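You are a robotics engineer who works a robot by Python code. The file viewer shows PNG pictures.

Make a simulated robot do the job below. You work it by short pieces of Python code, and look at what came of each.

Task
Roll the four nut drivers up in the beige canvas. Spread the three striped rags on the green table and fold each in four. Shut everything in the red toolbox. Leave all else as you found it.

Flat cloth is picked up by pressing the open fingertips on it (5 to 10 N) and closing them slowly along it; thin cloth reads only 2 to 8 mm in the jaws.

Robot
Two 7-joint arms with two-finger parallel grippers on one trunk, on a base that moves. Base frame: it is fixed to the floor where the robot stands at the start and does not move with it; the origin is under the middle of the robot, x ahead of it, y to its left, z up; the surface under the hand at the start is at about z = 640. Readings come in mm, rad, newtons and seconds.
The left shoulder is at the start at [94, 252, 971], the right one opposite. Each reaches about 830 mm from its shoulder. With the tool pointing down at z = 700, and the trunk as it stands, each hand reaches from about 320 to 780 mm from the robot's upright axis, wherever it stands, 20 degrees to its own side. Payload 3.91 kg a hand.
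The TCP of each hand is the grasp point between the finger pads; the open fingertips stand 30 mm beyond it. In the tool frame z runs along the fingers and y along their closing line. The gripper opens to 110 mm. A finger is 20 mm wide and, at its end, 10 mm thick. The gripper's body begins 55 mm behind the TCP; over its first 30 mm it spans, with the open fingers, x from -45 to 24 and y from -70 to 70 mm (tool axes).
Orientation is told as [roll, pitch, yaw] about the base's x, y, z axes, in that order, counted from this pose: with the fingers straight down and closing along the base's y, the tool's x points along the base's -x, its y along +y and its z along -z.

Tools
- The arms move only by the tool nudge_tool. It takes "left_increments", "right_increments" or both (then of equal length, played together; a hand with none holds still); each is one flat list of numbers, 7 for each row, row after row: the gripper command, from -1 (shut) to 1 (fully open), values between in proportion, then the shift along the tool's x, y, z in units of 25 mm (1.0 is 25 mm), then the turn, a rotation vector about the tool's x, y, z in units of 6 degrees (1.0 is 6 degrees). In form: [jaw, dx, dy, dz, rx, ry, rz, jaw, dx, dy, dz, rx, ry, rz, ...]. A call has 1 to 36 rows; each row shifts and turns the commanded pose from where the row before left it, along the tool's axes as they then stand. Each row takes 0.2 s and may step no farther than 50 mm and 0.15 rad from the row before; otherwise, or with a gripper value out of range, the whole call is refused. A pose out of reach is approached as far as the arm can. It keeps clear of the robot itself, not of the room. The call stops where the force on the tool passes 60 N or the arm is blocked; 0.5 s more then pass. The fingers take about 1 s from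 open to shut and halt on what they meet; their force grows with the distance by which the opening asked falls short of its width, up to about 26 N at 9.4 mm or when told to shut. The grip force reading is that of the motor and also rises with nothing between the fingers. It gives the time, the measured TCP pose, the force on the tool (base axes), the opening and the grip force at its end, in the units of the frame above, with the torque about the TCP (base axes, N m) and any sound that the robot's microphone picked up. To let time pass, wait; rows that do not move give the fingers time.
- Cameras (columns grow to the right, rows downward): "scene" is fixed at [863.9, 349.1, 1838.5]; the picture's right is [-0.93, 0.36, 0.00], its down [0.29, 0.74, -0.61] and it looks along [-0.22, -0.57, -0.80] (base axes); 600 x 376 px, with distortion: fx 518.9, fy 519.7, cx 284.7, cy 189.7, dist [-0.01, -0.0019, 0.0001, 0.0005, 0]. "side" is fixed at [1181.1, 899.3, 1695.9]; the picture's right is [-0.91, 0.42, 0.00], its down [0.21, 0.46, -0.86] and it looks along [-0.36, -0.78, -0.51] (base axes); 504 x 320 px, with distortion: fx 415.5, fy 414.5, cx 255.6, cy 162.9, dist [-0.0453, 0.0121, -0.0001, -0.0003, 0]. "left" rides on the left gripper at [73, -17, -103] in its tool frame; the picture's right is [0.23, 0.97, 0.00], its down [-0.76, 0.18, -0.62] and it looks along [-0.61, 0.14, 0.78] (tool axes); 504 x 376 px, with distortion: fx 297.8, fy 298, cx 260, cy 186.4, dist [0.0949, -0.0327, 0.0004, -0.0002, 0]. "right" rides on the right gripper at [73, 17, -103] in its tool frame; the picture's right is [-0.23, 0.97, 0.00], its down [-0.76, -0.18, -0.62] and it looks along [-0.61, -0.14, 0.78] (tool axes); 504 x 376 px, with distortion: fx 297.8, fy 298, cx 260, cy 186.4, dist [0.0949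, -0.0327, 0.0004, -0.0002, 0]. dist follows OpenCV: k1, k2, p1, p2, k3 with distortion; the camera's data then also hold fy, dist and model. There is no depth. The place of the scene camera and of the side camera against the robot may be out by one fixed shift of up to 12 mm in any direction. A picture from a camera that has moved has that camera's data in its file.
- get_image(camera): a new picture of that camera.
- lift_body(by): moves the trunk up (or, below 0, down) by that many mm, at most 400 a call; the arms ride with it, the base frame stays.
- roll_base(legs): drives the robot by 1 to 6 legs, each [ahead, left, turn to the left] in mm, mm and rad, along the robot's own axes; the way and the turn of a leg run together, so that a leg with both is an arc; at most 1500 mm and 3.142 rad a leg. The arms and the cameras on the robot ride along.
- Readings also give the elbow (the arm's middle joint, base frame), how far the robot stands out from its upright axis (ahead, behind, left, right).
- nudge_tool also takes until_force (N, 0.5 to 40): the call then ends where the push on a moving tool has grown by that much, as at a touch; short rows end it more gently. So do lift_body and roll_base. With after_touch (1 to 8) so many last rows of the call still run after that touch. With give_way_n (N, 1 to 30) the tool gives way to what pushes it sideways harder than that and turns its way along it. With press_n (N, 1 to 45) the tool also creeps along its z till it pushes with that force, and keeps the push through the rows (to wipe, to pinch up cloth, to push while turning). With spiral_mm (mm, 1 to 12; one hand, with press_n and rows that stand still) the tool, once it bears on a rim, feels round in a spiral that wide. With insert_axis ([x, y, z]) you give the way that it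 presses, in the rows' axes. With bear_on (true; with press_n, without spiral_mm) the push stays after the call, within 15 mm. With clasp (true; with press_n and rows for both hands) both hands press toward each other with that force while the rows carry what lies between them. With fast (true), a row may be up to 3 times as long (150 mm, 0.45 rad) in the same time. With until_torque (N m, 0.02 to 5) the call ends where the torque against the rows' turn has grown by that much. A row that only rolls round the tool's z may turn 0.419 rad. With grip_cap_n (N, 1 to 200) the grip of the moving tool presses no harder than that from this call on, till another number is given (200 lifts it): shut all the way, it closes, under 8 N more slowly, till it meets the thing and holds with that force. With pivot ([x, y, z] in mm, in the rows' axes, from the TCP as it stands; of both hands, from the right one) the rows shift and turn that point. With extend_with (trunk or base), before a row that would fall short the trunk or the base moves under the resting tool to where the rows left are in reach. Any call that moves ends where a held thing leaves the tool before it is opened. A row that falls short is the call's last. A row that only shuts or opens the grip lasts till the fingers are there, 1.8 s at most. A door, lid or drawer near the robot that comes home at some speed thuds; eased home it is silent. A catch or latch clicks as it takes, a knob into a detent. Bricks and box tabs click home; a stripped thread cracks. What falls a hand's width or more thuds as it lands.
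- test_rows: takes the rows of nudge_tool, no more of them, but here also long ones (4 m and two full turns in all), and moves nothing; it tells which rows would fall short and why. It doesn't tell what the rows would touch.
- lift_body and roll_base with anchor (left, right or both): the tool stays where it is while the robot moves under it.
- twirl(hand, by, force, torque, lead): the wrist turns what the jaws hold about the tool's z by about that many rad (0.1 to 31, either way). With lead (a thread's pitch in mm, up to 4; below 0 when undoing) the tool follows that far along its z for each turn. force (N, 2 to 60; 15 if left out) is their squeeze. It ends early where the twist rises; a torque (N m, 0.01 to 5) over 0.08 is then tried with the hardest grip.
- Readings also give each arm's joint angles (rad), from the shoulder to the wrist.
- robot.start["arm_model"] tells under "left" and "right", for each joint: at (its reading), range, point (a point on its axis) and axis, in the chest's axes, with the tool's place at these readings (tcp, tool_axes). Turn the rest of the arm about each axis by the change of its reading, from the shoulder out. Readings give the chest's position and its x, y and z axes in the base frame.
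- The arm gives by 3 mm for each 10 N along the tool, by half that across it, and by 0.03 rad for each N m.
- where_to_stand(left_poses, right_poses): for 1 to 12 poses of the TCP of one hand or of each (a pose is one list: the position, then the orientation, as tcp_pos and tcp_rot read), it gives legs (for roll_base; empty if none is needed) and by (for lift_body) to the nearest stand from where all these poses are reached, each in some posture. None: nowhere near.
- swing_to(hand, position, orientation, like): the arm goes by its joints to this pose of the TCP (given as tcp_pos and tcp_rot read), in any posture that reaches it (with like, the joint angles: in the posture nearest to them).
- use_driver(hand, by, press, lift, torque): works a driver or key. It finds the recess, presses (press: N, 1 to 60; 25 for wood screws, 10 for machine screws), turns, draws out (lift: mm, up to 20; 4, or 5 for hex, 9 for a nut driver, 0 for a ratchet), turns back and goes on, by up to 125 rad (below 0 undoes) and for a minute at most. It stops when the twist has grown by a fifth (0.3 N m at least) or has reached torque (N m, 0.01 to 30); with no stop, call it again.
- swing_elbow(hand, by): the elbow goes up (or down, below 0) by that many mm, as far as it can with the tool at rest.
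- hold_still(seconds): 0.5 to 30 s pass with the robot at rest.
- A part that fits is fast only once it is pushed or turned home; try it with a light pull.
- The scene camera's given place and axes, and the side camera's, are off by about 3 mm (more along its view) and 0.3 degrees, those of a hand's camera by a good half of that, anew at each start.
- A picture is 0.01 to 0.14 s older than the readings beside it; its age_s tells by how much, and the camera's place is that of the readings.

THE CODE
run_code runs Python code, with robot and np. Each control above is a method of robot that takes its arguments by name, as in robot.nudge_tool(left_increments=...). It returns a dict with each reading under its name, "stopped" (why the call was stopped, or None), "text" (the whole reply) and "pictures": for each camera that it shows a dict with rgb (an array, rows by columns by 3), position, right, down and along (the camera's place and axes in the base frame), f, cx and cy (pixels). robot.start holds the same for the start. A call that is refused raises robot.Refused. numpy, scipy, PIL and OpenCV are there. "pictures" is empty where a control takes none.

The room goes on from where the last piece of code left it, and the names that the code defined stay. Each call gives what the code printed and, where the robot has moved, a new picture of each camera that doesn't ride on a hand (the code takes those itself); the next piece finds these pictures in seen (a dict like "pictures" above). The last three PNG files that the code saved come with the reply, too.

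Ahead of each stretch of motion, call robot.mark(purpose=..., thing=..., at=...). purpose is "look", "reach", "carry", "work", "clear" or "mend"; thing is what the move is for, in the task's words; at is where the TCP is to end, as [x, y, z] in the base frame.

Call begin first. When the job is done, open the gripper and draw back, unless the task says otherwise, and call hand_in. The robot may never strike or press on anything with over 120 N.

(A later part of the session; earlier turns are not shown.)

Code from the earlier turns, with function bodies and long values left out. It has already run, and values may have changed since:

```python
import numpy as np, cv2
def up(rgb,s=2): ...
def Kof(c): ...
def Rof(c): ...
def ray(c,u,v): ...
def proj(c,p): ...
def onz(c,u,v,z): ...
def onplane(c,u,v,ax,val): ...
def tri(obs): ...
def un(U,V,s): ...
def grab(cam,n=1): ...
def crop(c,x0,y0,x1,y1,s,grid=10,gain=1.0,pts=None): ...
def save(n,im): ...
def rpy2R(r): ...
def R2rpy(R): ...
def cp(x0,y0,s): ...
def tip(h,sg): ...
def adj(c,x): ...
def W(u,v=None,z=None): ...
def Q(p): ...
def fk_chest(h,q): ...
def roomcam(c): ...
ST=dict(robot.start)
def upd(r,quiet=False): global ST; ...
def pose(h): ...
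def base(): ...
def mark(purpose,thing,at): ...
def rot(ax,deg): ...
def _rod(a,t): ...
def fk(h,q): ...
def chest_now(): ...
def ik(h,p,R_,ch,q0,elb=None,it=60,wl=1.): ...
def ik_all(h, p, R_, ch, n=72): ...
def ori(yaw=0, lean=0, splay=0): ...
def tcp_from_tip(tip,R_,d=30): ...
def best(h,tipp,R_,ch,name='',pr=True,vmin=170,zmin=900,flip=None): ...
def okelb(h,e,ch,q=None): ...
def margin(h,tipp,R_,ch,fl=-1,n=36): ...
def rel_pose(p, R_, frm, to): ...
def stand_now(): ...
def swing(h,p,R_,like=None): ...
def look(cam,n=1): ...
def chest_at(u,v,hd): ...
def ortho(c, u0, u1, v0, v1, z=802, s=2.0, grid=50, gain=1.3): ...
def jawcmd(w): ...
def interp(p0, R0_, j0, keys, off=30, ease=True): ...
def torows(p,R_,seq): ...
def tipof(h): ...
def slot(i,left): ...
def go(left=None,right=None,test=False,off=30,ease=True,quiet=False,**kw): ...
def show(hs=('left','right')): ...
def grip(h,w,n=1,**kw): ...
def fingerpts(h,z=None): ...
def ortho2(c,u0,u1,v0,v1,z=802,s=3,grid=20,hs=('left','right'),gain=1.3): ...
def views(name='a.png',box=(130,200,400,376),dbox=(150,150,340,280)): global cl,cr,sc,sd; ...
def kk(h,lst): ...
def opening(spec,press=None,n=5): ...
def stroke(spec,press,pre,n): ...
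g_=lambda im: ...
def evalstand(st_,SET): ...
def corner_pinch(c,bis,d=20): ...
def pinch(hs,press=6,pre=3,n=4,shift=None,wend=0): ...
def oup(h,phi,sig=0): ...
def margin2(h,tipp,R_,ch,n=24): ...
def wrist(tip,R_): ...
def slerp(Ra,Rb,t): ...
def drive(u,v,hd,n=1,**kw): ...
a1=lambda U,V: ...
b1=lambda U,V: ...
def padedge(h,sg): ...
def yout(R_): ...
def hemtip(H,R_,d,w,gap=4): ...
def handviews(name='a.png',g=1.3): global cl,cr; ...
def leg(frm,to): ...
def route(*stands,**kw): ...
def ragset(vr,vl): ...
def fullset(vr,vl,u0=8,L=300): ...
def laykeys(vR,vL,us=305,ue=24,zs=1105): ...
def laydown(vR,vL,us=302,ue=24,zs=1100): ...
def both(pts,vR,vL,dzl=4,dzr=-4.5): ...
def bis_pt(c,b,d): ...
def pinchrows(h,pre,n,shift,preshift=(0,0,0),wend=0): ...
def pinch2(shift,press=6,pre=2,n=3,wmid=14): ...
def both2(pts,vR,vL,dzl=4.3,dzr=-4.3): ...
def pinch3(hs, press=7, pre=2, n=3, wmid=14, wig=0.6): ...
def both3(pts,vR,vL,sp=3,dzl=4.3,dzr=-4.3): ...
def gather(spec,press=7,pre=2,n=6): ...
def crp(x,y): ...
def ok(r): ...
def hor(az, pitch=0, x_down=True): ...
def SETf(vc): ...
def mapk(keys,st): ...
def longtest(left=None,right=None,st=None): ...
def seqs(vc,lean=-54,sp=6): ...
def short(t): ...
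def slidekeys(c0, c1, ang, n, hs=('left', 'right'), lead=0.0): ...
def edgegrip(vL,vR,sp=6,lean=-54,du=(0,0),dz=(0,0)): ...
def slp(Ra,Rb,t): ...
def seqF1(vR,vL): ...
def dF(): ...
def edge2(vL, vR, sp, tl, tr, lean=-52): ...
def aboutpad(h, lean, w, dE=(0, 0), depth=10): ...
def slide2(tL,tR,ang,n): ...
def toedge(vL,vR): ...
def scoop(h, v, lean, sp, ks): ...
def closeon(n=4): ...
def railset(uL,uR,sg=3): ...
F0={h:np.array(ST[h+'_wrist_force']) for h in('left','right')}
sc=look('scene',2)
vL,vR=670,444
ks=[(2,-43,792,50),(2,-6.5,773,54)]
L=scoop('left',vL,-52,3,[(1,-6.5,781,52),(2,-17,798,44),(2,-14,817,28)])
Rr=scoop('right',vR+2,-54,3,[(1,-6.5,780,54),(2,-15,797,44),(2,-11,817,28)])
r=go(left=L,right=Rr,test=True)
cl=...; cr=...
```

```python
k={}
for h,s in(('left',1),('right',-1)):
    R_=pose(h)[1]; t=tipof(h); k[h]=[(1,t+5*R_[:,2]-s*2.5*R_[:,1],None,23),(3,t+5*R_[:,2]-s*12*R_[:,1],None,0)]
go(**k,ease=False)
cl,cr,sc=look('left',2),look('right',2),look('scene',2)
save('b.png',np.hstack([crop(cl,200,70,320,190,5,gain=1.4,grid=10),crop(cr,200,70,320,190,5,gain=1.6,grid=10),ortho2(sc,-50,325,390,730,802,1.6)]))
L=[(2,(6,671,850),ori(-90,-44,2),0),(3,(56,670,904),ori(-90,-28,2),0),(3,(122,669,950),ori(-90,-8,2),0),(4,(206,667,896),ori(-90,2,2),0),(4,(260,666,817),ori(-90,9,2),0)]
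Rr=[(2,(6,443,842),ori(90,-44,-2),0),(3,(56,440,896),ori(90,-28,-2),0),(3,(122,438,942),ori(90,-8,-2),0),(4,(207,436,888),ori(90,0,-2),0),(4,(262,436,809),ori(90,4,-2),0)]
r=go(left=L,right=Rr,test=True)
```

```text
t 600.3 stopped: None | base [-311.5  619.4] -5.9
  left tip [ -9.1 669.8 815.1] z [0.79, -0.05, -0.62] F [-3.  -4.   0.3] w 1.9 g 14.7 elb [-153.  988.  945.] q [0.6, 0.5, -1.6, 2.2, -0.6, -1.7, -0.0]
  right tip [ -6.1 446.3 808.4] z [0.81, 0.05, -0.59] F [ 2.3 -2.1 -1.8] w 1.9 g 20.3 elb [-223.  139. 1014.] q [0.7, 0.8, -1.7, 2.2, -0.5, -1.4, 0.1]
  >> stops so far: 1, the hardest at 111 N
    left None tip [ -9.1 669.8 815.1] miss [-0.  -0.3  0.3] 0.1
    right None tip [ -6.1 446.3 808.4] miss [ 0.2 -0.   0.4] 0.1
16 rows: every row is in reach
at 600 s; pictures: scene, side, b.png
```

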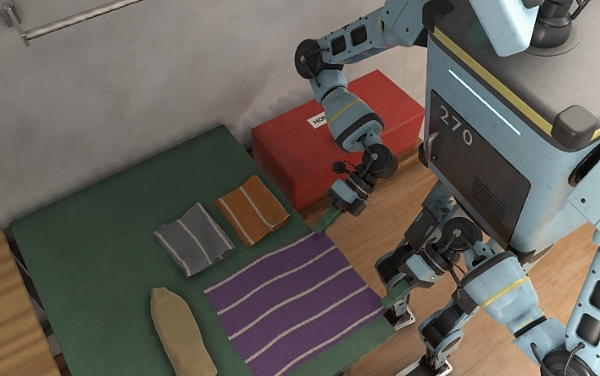

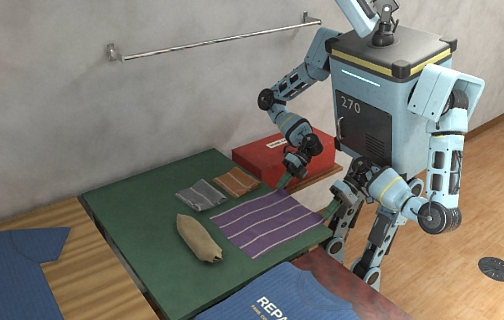

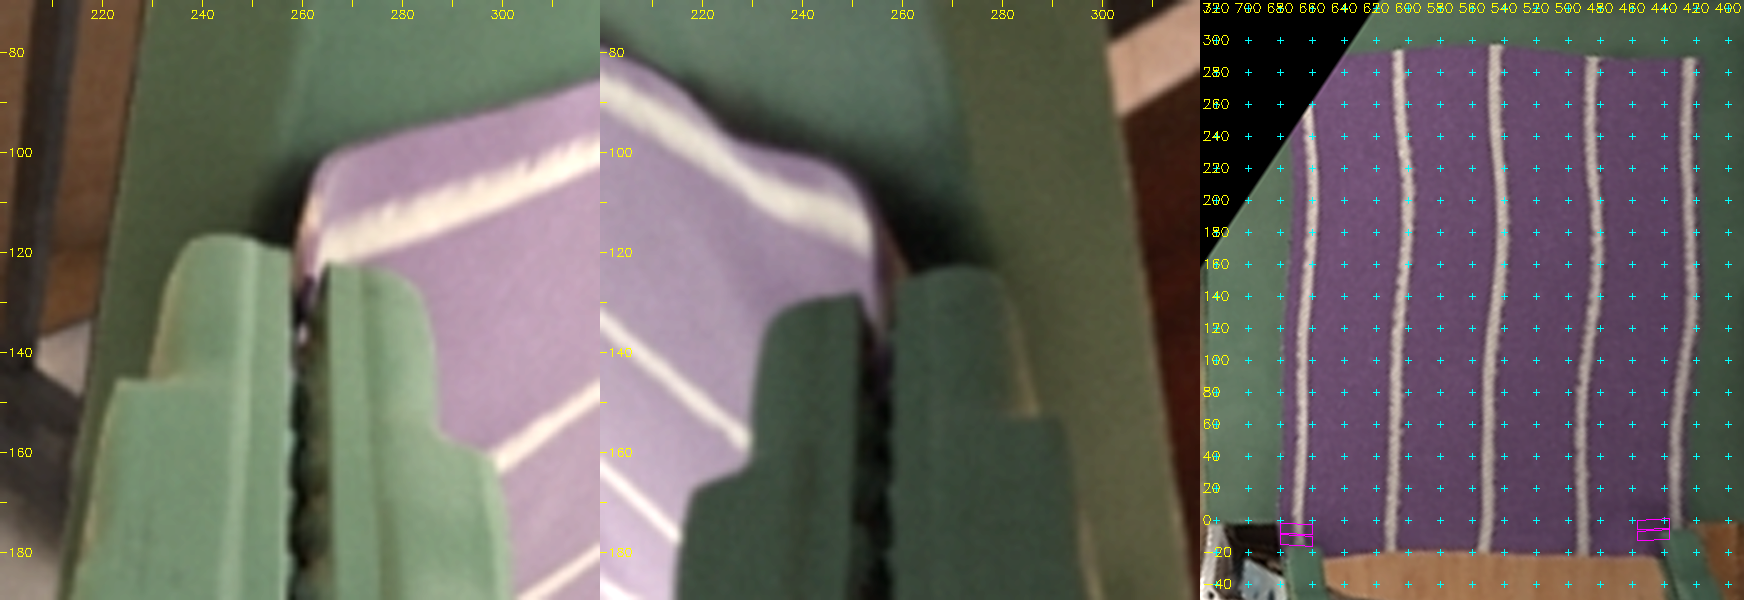

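```python
L=[(2,(6,670,850),ori(-90,-44,2),0),(3,(56,669,904),ori(-90,-28,2),0),(3,(122,668,952),ori(-90,-8,2),0),(4,(208,666,898),ori(-90,2,2),0),(4,(263,665,817),ori(-90,9,2),0)]
Rr=[(2,(6,446,842),ori(90,-44,-2),0),(3,(56,444,896),ori(90,-28,-2),0),(3,(122,443,944),ori(90,-8,-2),0),(4,(209,441,890),ori(90,0,-2),0),(4,(266,440,809),ori(90,3,-2),0)]
r=go(left=L,right=Rr,test=True)
if ok(r):
    mark('work','purple striped rag',(268,552,843))
    go(left=L,right=Rr)
    sc,sd,cl,cr=look('scene',3),look('side',3),look('left',2),look('right',2)
    save('a.png',np.hstack([ortho2(sc,70,340,390,720,802,2.4),ortho2(sd,70,340,390,720,802,2.4)]))
    save('b.png',np.hstack([crop(cl,100,20,420,260,2.4,gain=1.3,grid=20),crop(cr,100,20,420,260,2.4,gain=1.3,grid=20)]))
```

```text
16 rows: every row is in reach
t 604.0 stopped: None | base [-311.5  619.4] -5.9
  left tip [263.3 664.3 817.4] z [-0.16, -0.04, -0.99] F [-3.9 -5.4  0.4] w 1.9 g 15.3 elb [  36.  822. 1099.] q [1.3, 0.0, -1.1, 0.6, 1.1, -1.5, -1.0]
  right tip [266.2 440.2 809. ] z [-0.05, 0.04, -1.0] F [ 2.3 -3.2 -2. ] w 1.9 g 20.1 elb [  -9.  345. 1107.] q [1.4, 0.1, -1.3, 0.6, 1.2, -1.4, -1.2]
  >> stops so far: 1, the hardest at 111 N
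    left None tip [263.3 664.3 817.4] miss [ 0.3 -0.7  0.4] 0.1
    right None tip [266.2 440.2 809. ] miss [ 0.   0.2 -0. ] 0.5
at 604 s; pictures: scene, side, a.png, b.png
```

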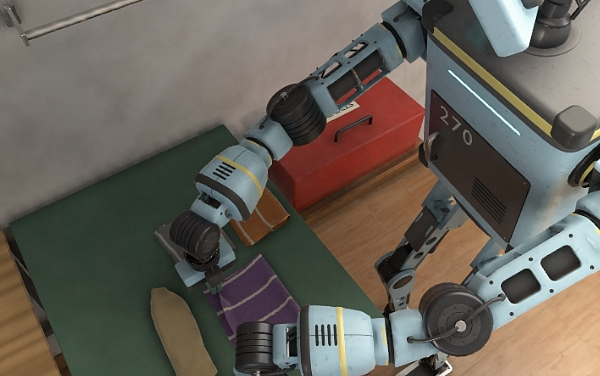

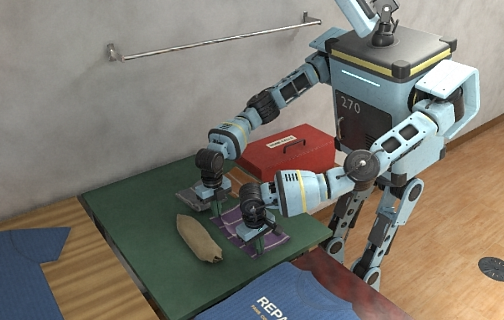

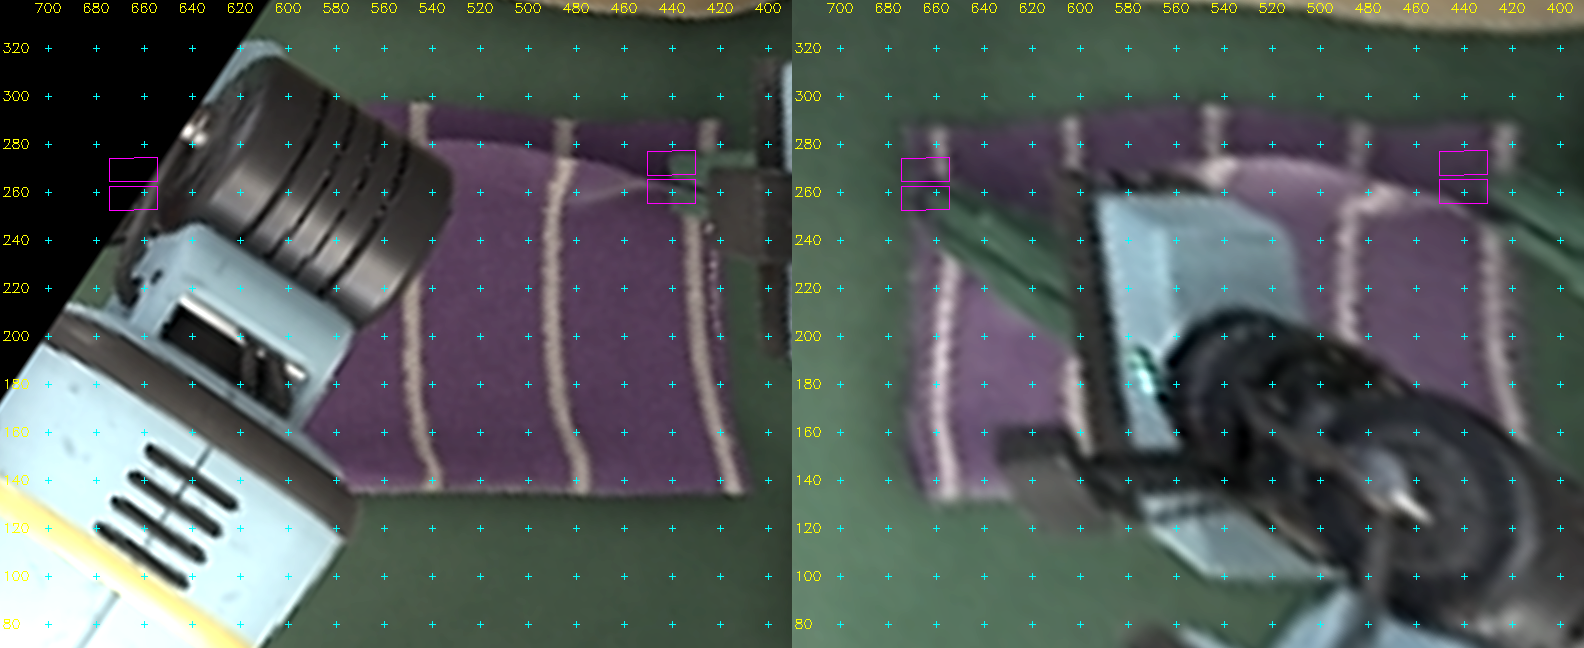

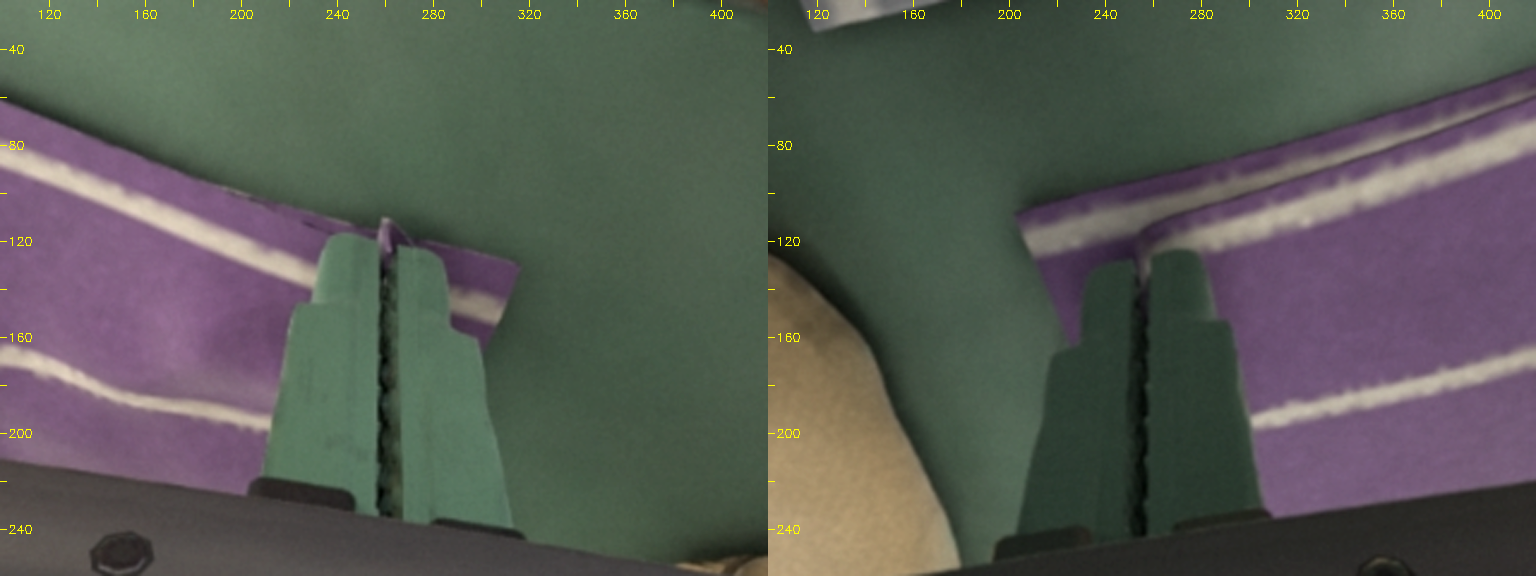

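```python
show()
sc,sd=look('scene',3),look('side',2)
save('a.png',ortho2(sc,-20,420,180,740,803,2.4))
views('b.png')
```

```text
t 604.0 stopped: None | base [-311.5  619.4] -5.9
  left tip [263.3 664.3 817.4] z [-0.16, -0.04, -0.99] F [-3.9 -5.4  0.4] w 1.9 g 15.3 elb [  36.  822. 1099.] q [1.3, 0.0, -1.1, 0.6, 1.1, -1.5, -1.0]
  right tip [266.2 440.2 809. ] z [-0.05, 0.04, -1.0] F [ 2.3 -3.2 -2. ] w 1.9 g 20.1 elb [  -9.  345. 1107.] q [1.4, 0.1, -1.3, 0.6, 1.2, -1.4, -1.2]
  >> stops so far: 1, the hardest at 111 N
at 604 s; pictures: a.png, b.png
```

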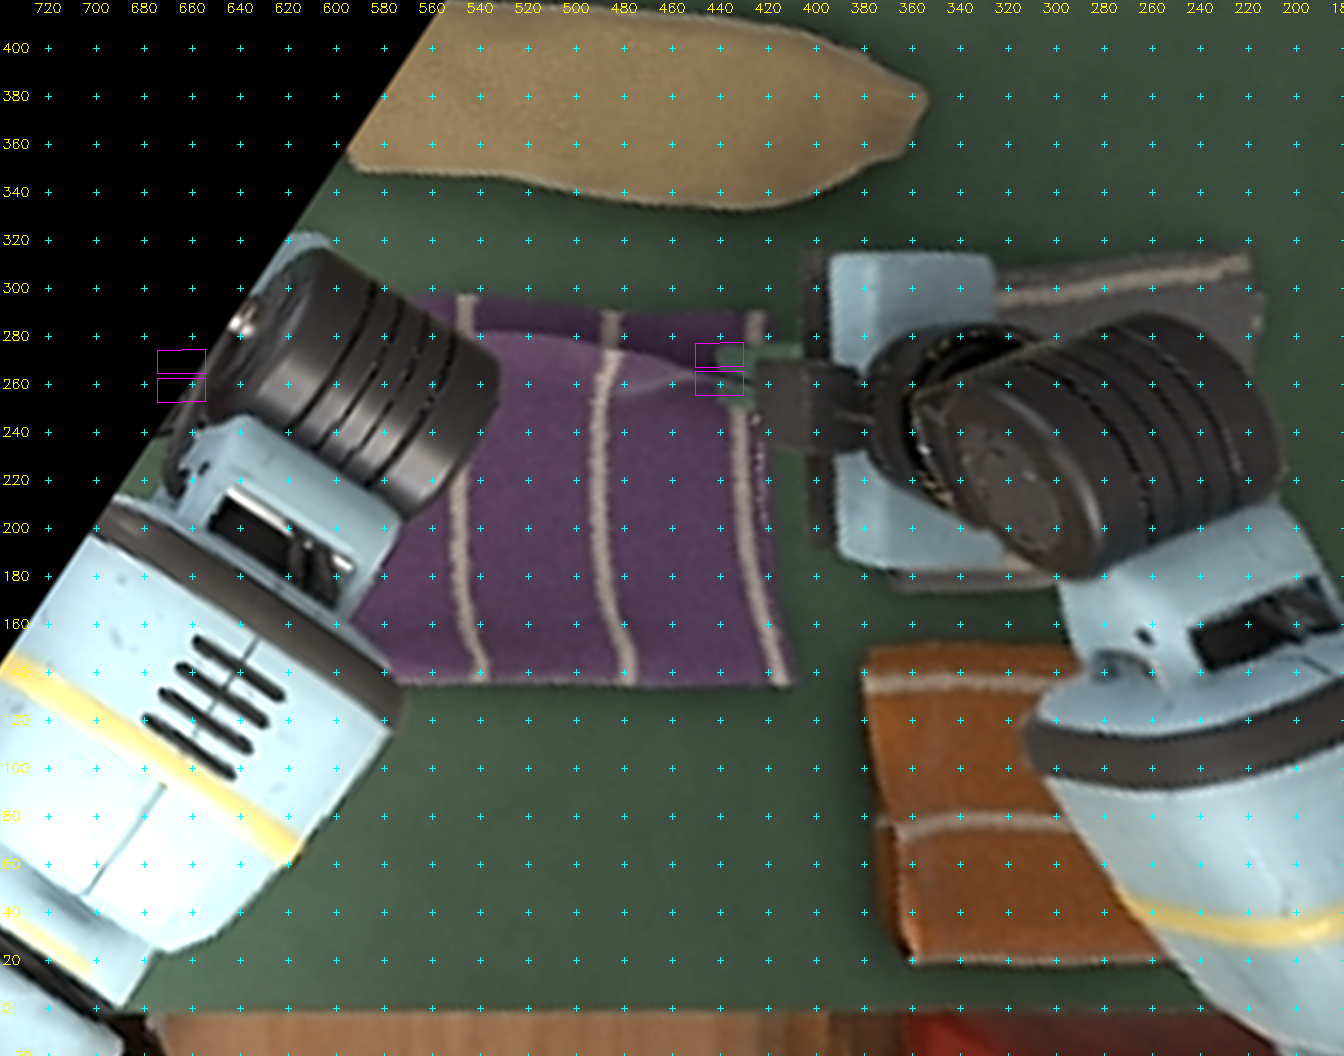

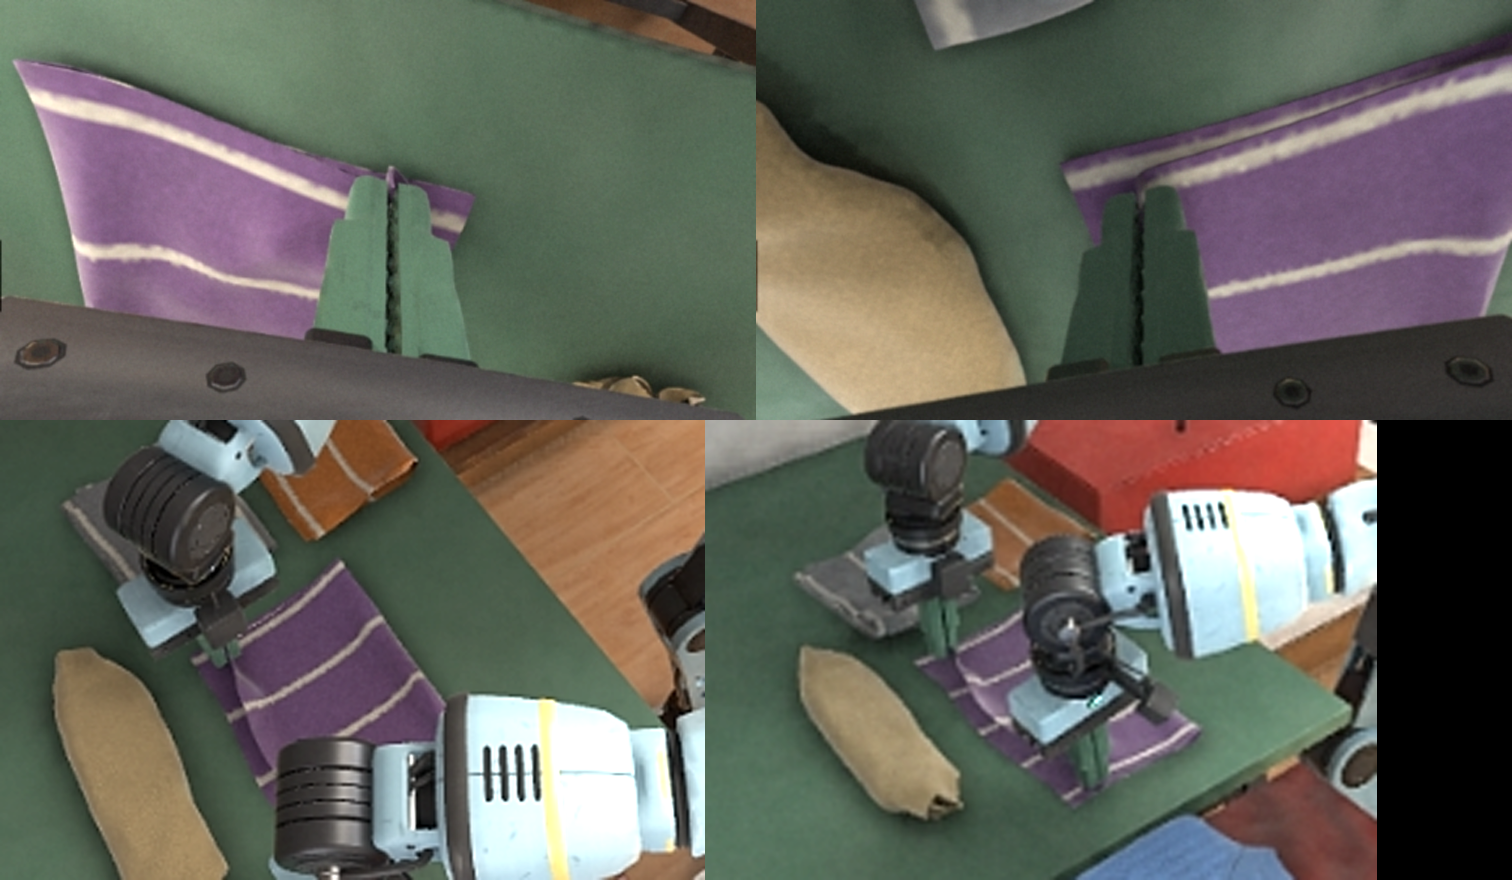

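```python
tl,tr=tipof('left'),tipof('right')
L=[(1,tl+[5,1,0],None,0),(3,tl+[19,1,0],ori(-90,7,2),28),(2,tl+[19,1,30],ori(-90,3,1),44),(4,(219,615,838),ori(-90,0,0),76)]
Rr=[(1,tr+[3,-4,0],None,0),(3,tr+[17,-4,0],ori(90,1,-2),28),(2,tr+[15,-4,30],ori(90,0,-1),44),(4,(219,479.5,830),ori(90,0,0),76)]
r=go(left=L,right=Rr,test=True)
if ok(r):
    mark('clear','purple striped rag',(219,615,868))
    r=go(left=L,right=Rr)
sc,sd=look('scene',3),look('side',2)
save('a.png',ortho2(sc,-20,420,180,740,803,2.4))
views('b.png')
```

```text
10 rows: every row is in reach
t 606.5 stopped: None | base [-311.5  619.4] -5.9
  left tip [218.  615.4 838.3] z [0.0, -0.0, -1.0] F [-3.4 -5.5  0. ] w 75.7 g 0.2 elb [  24.  856. 1069.] q [1.2, 0.1, -1.2, 1.1, 0.9, -1.6, -0.6]
  right tip [219.3 479.9 830.4] z [-0.0, 0.0, -1.0] F [ 2.7 -3.2 -2.6] w 75.8 g 0.2 elb [ -24.  294. 1092.] q [1.3, 0.2, -1.3, 1.1, 1.1, -1.5, -0.8]
  >> stops so far: 1, the hardest at 111 N
    left None tip [218.  615.4 838.3] miss [-1.1  0.4  0.3] 0.3
    right None tip [219.3 479.9 830.4] miss [0.3 0.2 0.4] 0.5
at 606 s; pictures: scene, side, a.png, b.png
```

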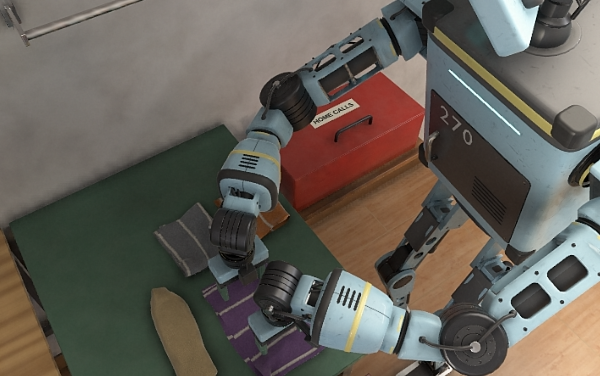

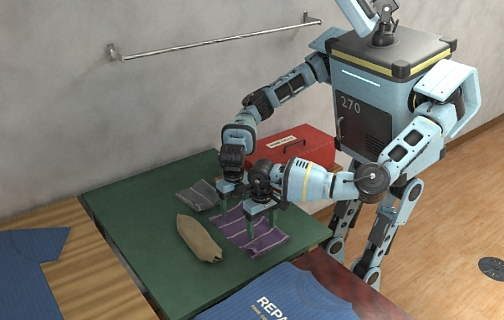

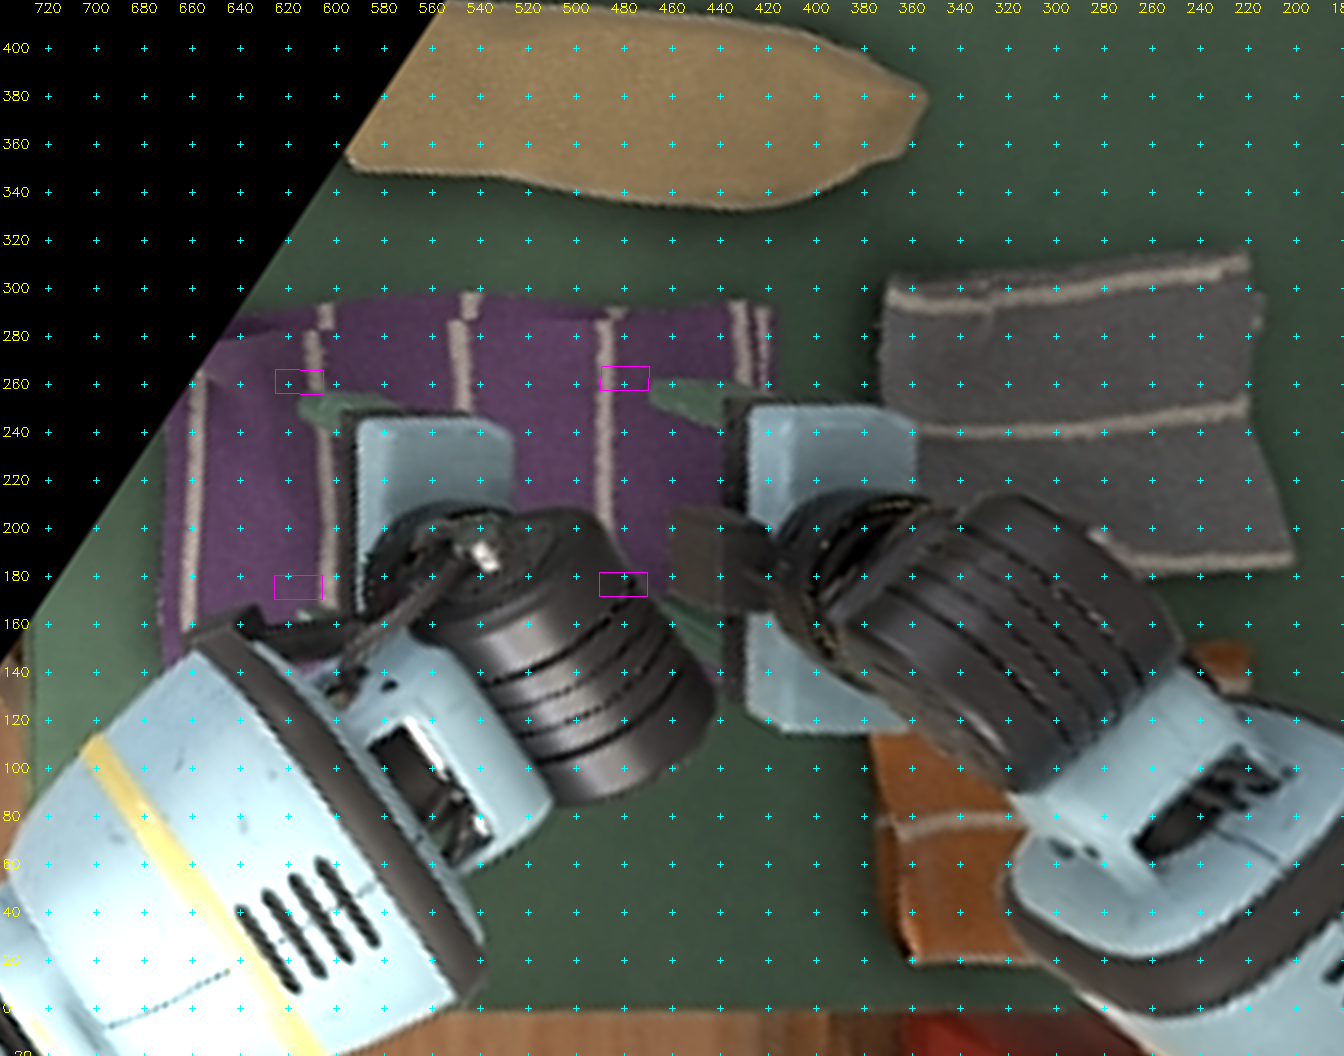

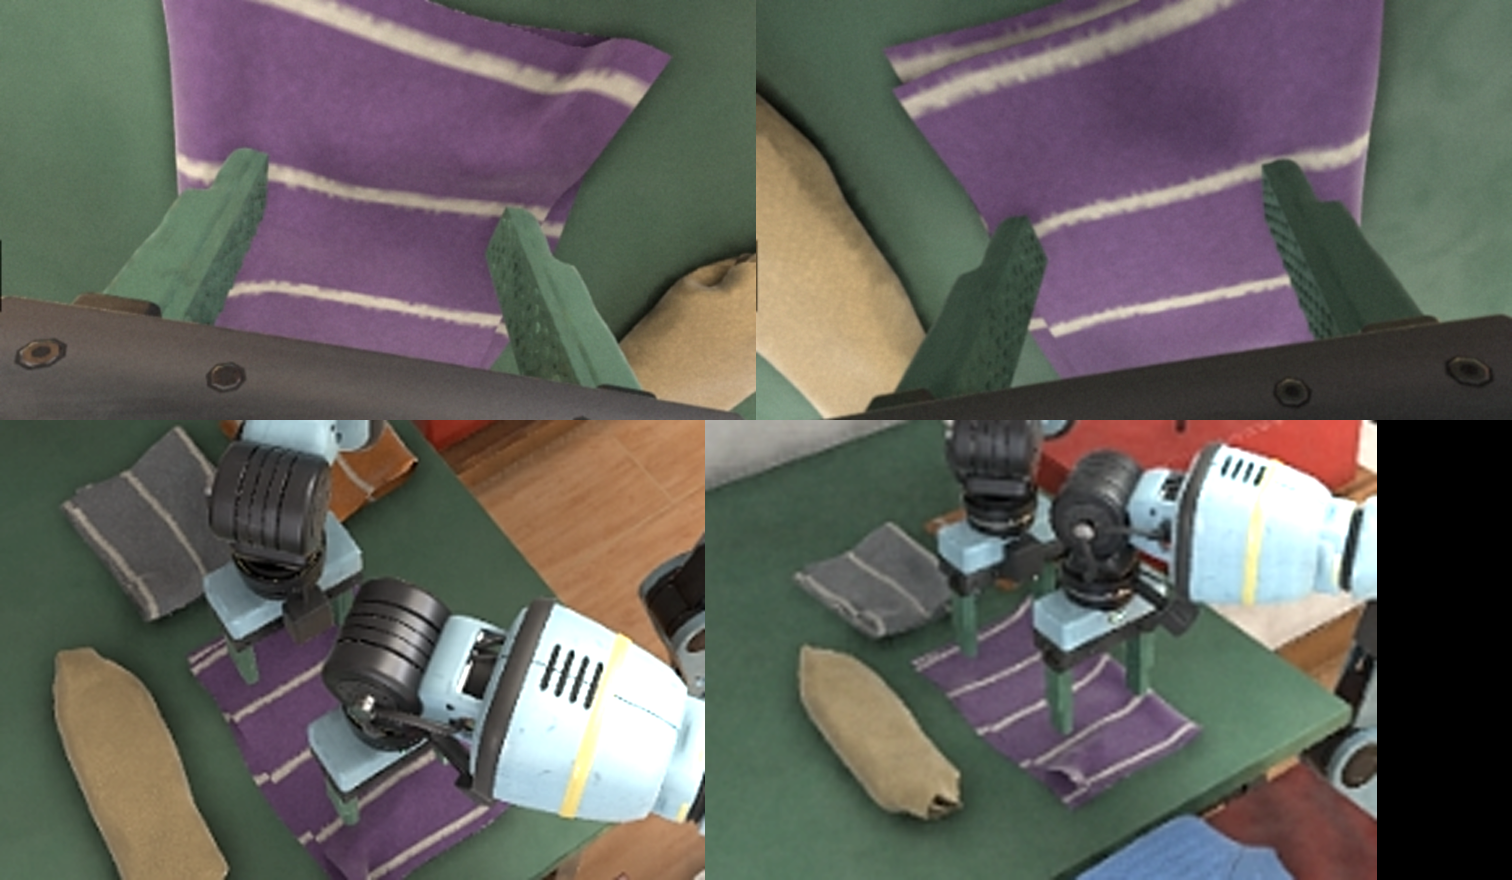

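```python
cl=look('left',3); cr=look('right',3)
a=crop(cl,280,0,480,180,5,grid=10,gain=1.3)
b=crop(sd,215,215,300,275,10,grid=0,gain=1.5)
save('a.png',np.hstack([a,np.pad(b,((0,a.shape[0]-b.shape[0]),(0,0),(0,0)))]))
save('b.png',np.hstack([ortho2(cl,110,320,540,700,803,4),ortho2(cr,110,320,390,550,795,4)]))
```

```text
at 606 s; pictures: a.png, b.png
```

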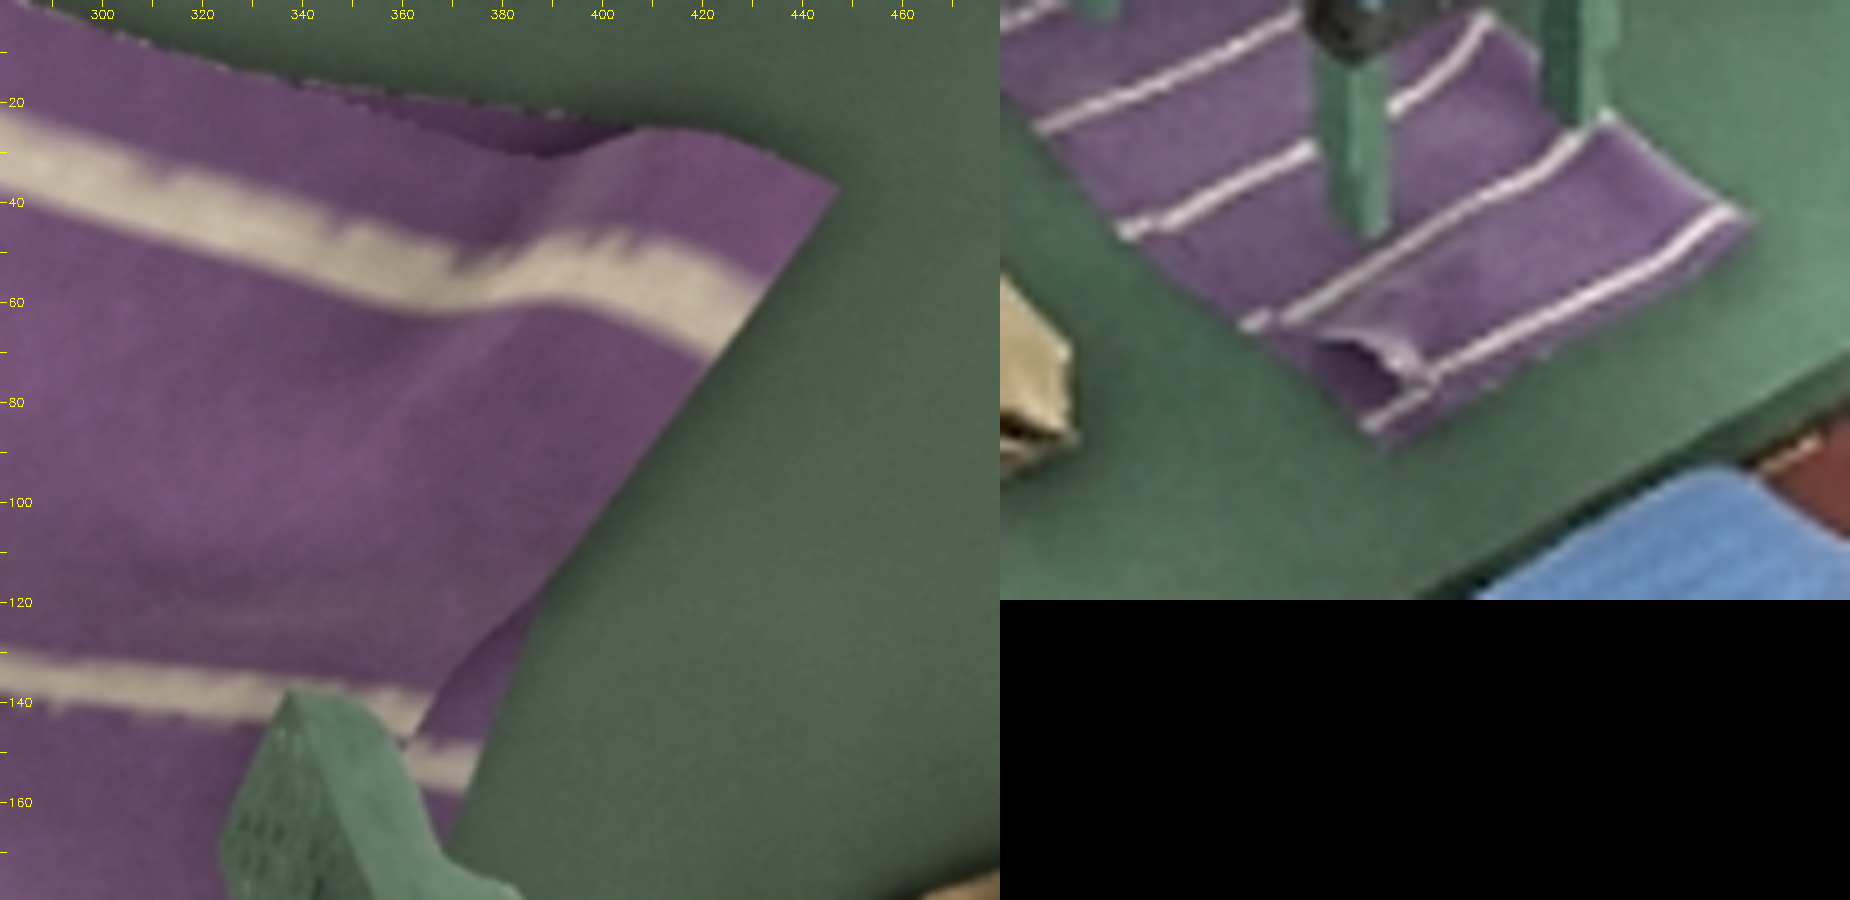

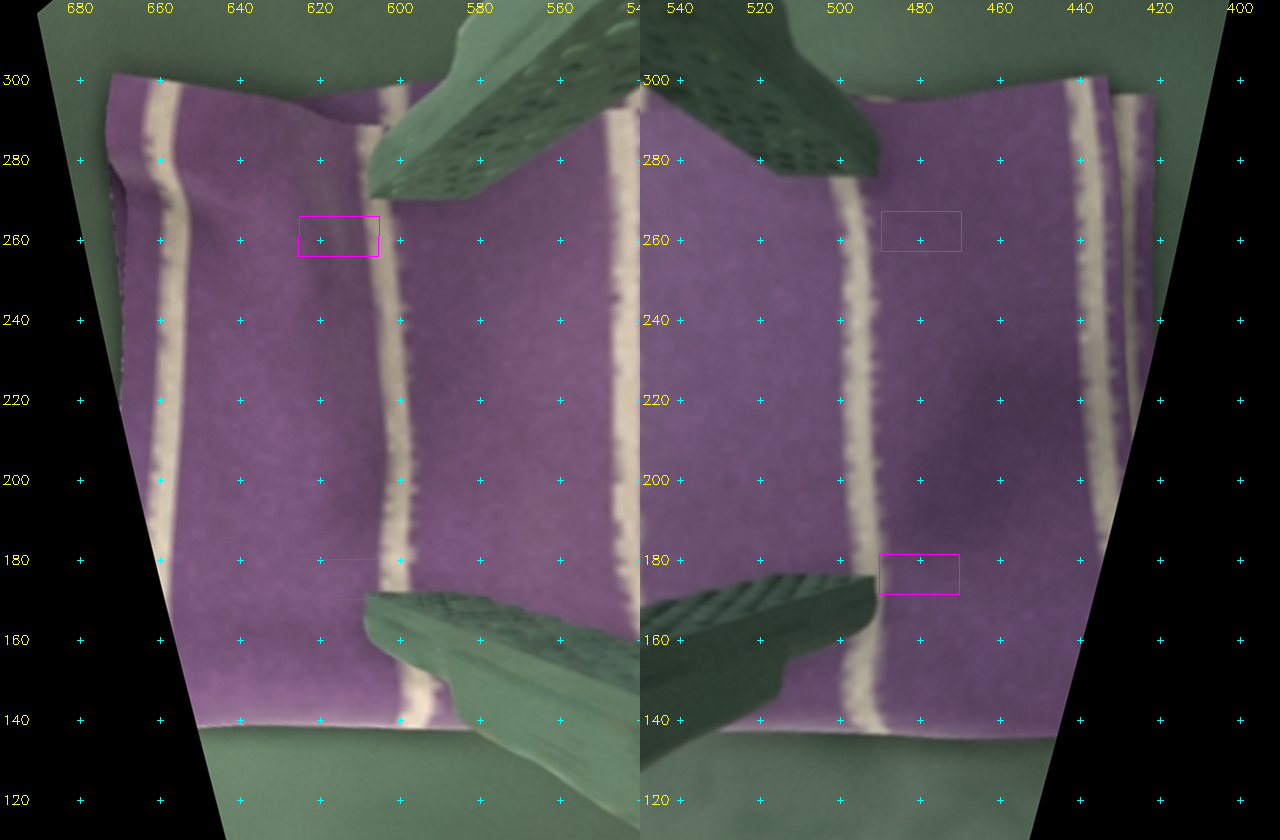

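```python
for z in (803,810,815,820,825,830):
    ps=[onz(cl,x,y,z) for x,y in((447,37),(425,63),(412,25),(390,31),(385,122))]
    print(z,[p.round(0).tolist() for p in ps]); print('     ',((proj(sd,np.array(ps)-[3,0,3])-[215,215]+.5)*10+[1000,0]).round(0).tolist())
print(onz(sd,215+38-.5,215+44.5-.5,801))
```

```text
803 [[301.0, 672.0, 803.0], [298.0, 659.0, 803.0], [282.0, 673.0, 803.0], [273.0, 669.0, 803.0], [294.0, 624.0, 803.0]]
      [[1359.0, 466.0], [1342.0, 437.0], [1413.0, 441.0], [1428.0, 420.0], [1284.0, 369.0]]
810 [[297.0, 672.0, 810.0], [294.0, 660.0, 810.0], [278.0, 674.0, 810.0], [270.0, 669.0, 810.0], [290.0, 626.0, 810.0]]
      [[1371.0, 444.0], [1355.0, 417.0], [1423.0, 420.0], [1437.0, 400.0], [1299.0, 352.0]]
815 [[294.0, 673.0, 815.0], [291.0, 661.0, 815.0], [276.0, 674.0, 815.0], [268.0, 670.0, 815.0], [288.0, 628.0, 815.0]]
      [[1380.0, 429.0], [1364.0, 402.0], [1430.0, 405.0], [1444.0, 386.0], [1310.0, 339.0]]
820 [[291.0, 673.0, 820.0], [288.0, 662.0, 820.0], [274.0, 675.0, 820.0], [265.0, 671.0, 820.0], [285.0, 630.0, 820.0]]
      [[1389.0, 413.0], [1373.0, 388.0], [1438.0, 391.0], [1451.0, 372.0], [1320.0, 327.0]]
825 [[288.0, 674.0, 825.0], [285.0, 663.0, 825.0], [271.0, 675.0, 825.0], [263.0, 671.0, 825.0], [282.0, 632.0, 825.0]]
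      [[1398.0, 398.0], [1383.0, 373.0], [1445.0, 376.0], [1457.0, 358.0], [1331.0, 314.0]]
830 [[285.0, 674.0, 830.0], [282.0, 663.0, 830.0], [269.0, 676.0, 830.0], [261.0, 672.0, 830.0], [279.0, 634.0, 830.0]]
      [[1407.0, 382.0], [1392.0, 358.0], [1452.0, 361.0], [1464.0, 344.0], [1342.0, 302.0]]
[288.5 669.4 801. ]
at 606 s; pictures: none, as the robot has not moved
```

```python
L=[(2,(225,660,833),None,76),(2,(231,660,818),None,76),(2,(236,660,806.8),None,76)]
Rr=[(2,(219,479.5,822),None,76),(2,(219,479.5,809),None,76),(2,(219,479.5,798.8),None,76)]
r=go(left=L,right=Rr,test=True)
if ok(r):
    mark('reach','purple striped rag',(236,660,837))
    r=go(left=L,right=Rr)
    r=grip('both',76,3,press_n=3.4)
    L,Rr=slide2((223,523),(30.5,560),-95.5,16)
    go(left=L,right=Rr,ease=False,test=True)
views('b.png')
```

```text
6 rows: every row is in reach
t 608.1 stopped: None | base [-311.5  619.4] -5.9
  left tip [236.1 659.8 807. ] z [0.0, -0.0, -1.0] F [-4.  -5.5  2.1] w 75.5 g 0.1 elb [  19.  876. 1061.] q [1.2, 0.2, -1.1, 1.1, 0.9, -1.5, -0.7]
  right tip [218.6 480.2 799. ] z [-0.0, 0.0, -1.0] F [ 2.7 -3.2 -2.5] w 75.8 g 0.1 elb [ -28.  304. 1080.] q [1.3, 0.2, -1.3, 1.0, 1.1, -1.4, -0.9]
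  >> stops so far: 1, the hardest at 111 N
    left None tip [236.1 659.8 807. ] miss [ 0.2 -0.1  0.2] 0.1
    right None tip [218.6 480.2 799. ] miss [-0.4  0.7  0.2] 0.1
t 608.9 stopped: None | base [-311.5  619.4] -5.9
  left tip [235.7 659.9 806.6] z [0.0, -0.0, -1.0] F [-2.8 -5.9  4.8] w 75.8 g 0.0 elb [  18.  877. 1061.] q [1.2, 0.2, -1.1, 1.1, 0.9, -1.5, -0.7]
  right tip [219.1 480.1 797.1] z [0.0, 0.0, -1.0] F [ 0.5 -3.6  5.5] w 75.7 g 0.0 elb [ -28.  306. 1079.] q [1.3, 0.2, -1.3, 1.0, 1.1, -1.4, -0.9]
  >> stops so far: 1, the hardest at 111 N
16 rows: every row is in reach
at 609 s; pictures: scene, side, b.png
```

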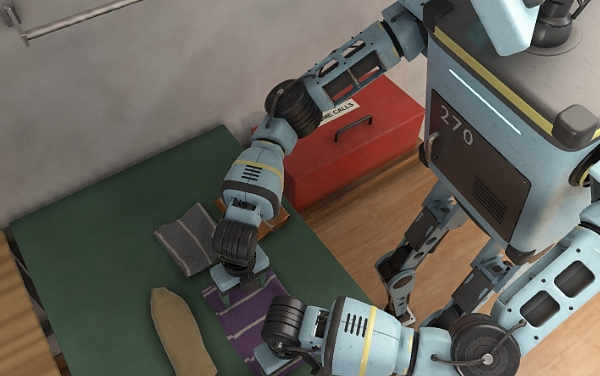

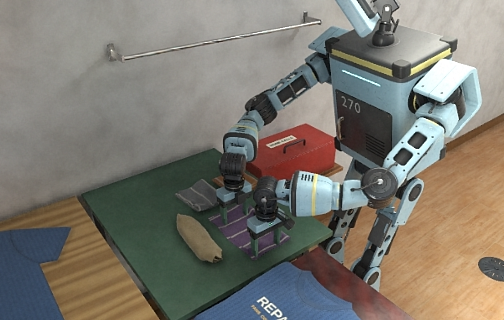

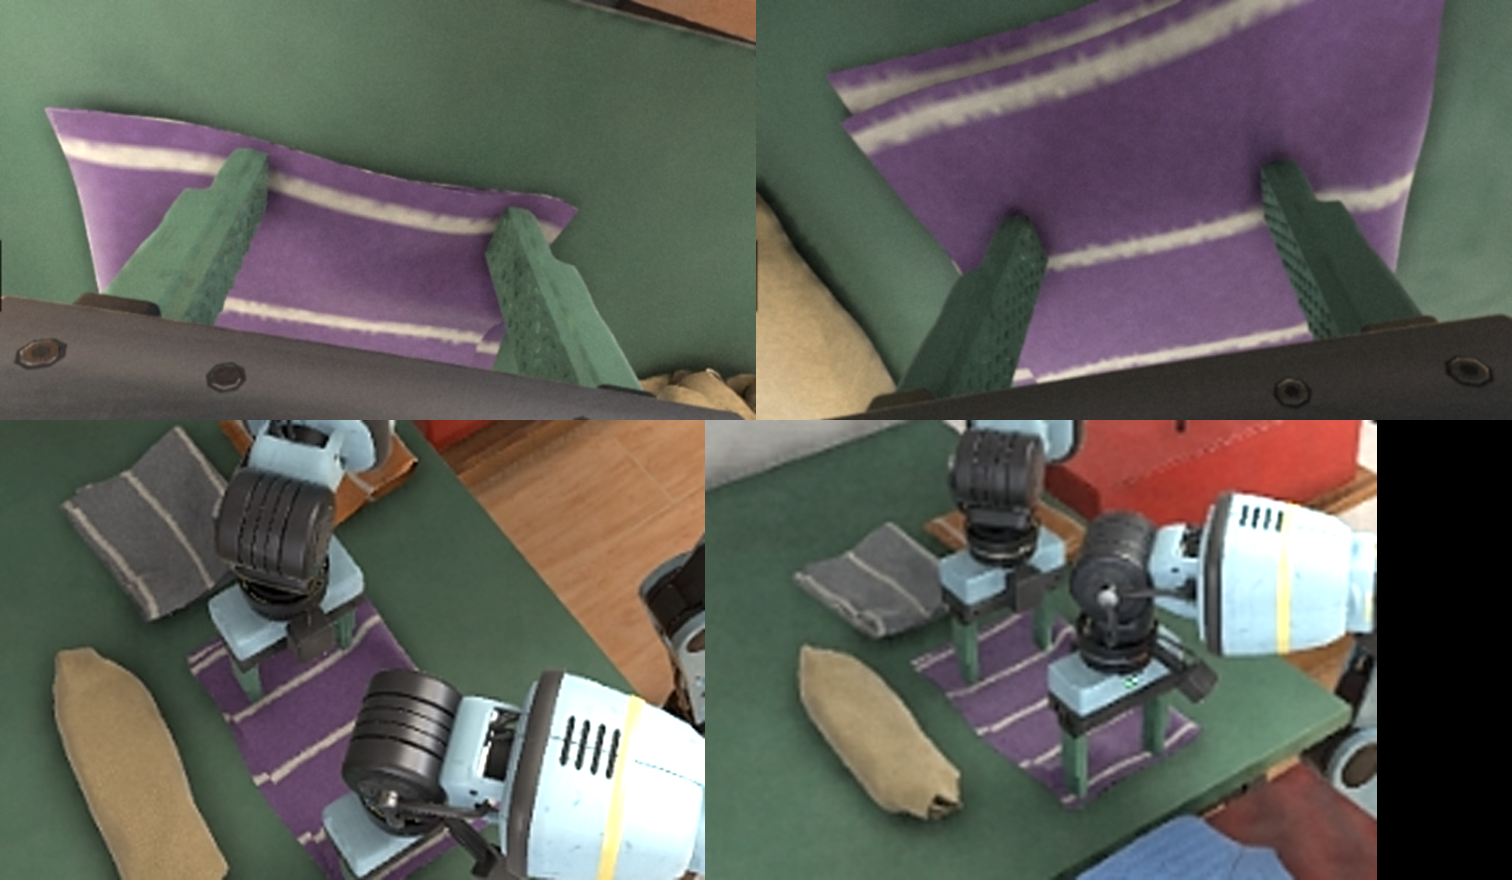

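```python
mark('work','purple striped rag',(223,523,837))
r=go(left=L,right=Rr,ease=False,press_n=3.2)
sc,sd=look('scene',3),look('side',2)
cl=look('left',2); cr=look('right',2)
save('a.png',np.hstack([ortho2(sc,-60,300,420,700,803,2.4),ortho2(cr,-60,120,440,680,795,3.6)[:648].repeat(1,0) if False else np.zeros((864,1,3),np.uint8)]))
save('c.png',ortho2(cr,-60,120,440,680,795,4))
views('b.png')
```

```text
t 612.6 stopped: None | base [-311.5  619.4] -5.9
  left tip [223.4 523.  806.6] z [-0.01, -0.0, -1.0] F [-5.4 -5.1  2.5] w 75.5 g 0.1 elb [   8.  727. 1107.] q [1.3, -0.3, -1.3, 0.5, 1.0, -1.4, -2.4]
  right tip [ 31.  559.7 798.4] z [-0.0, -0.01, -1.0] F [ 1.  -4.   3.8] w 75.5 g 0.1 elb [-123.  297.  974.] q [0.8, 0.2, -1.1, 1.8, 0.7, -1.8, 1.2]
  >> stops so far: 1, the hardest at 111 N
    left None tip [223.4 523.  806.6] miss [ 0.5 -0.1  0. ] 0.3
    right None tip [ 31.  559.7 798.4] miss [ 0.8 -0.3  1.3] 0.4
at 613 s; pictures: scene, side, a.png, c.png, b.png
```

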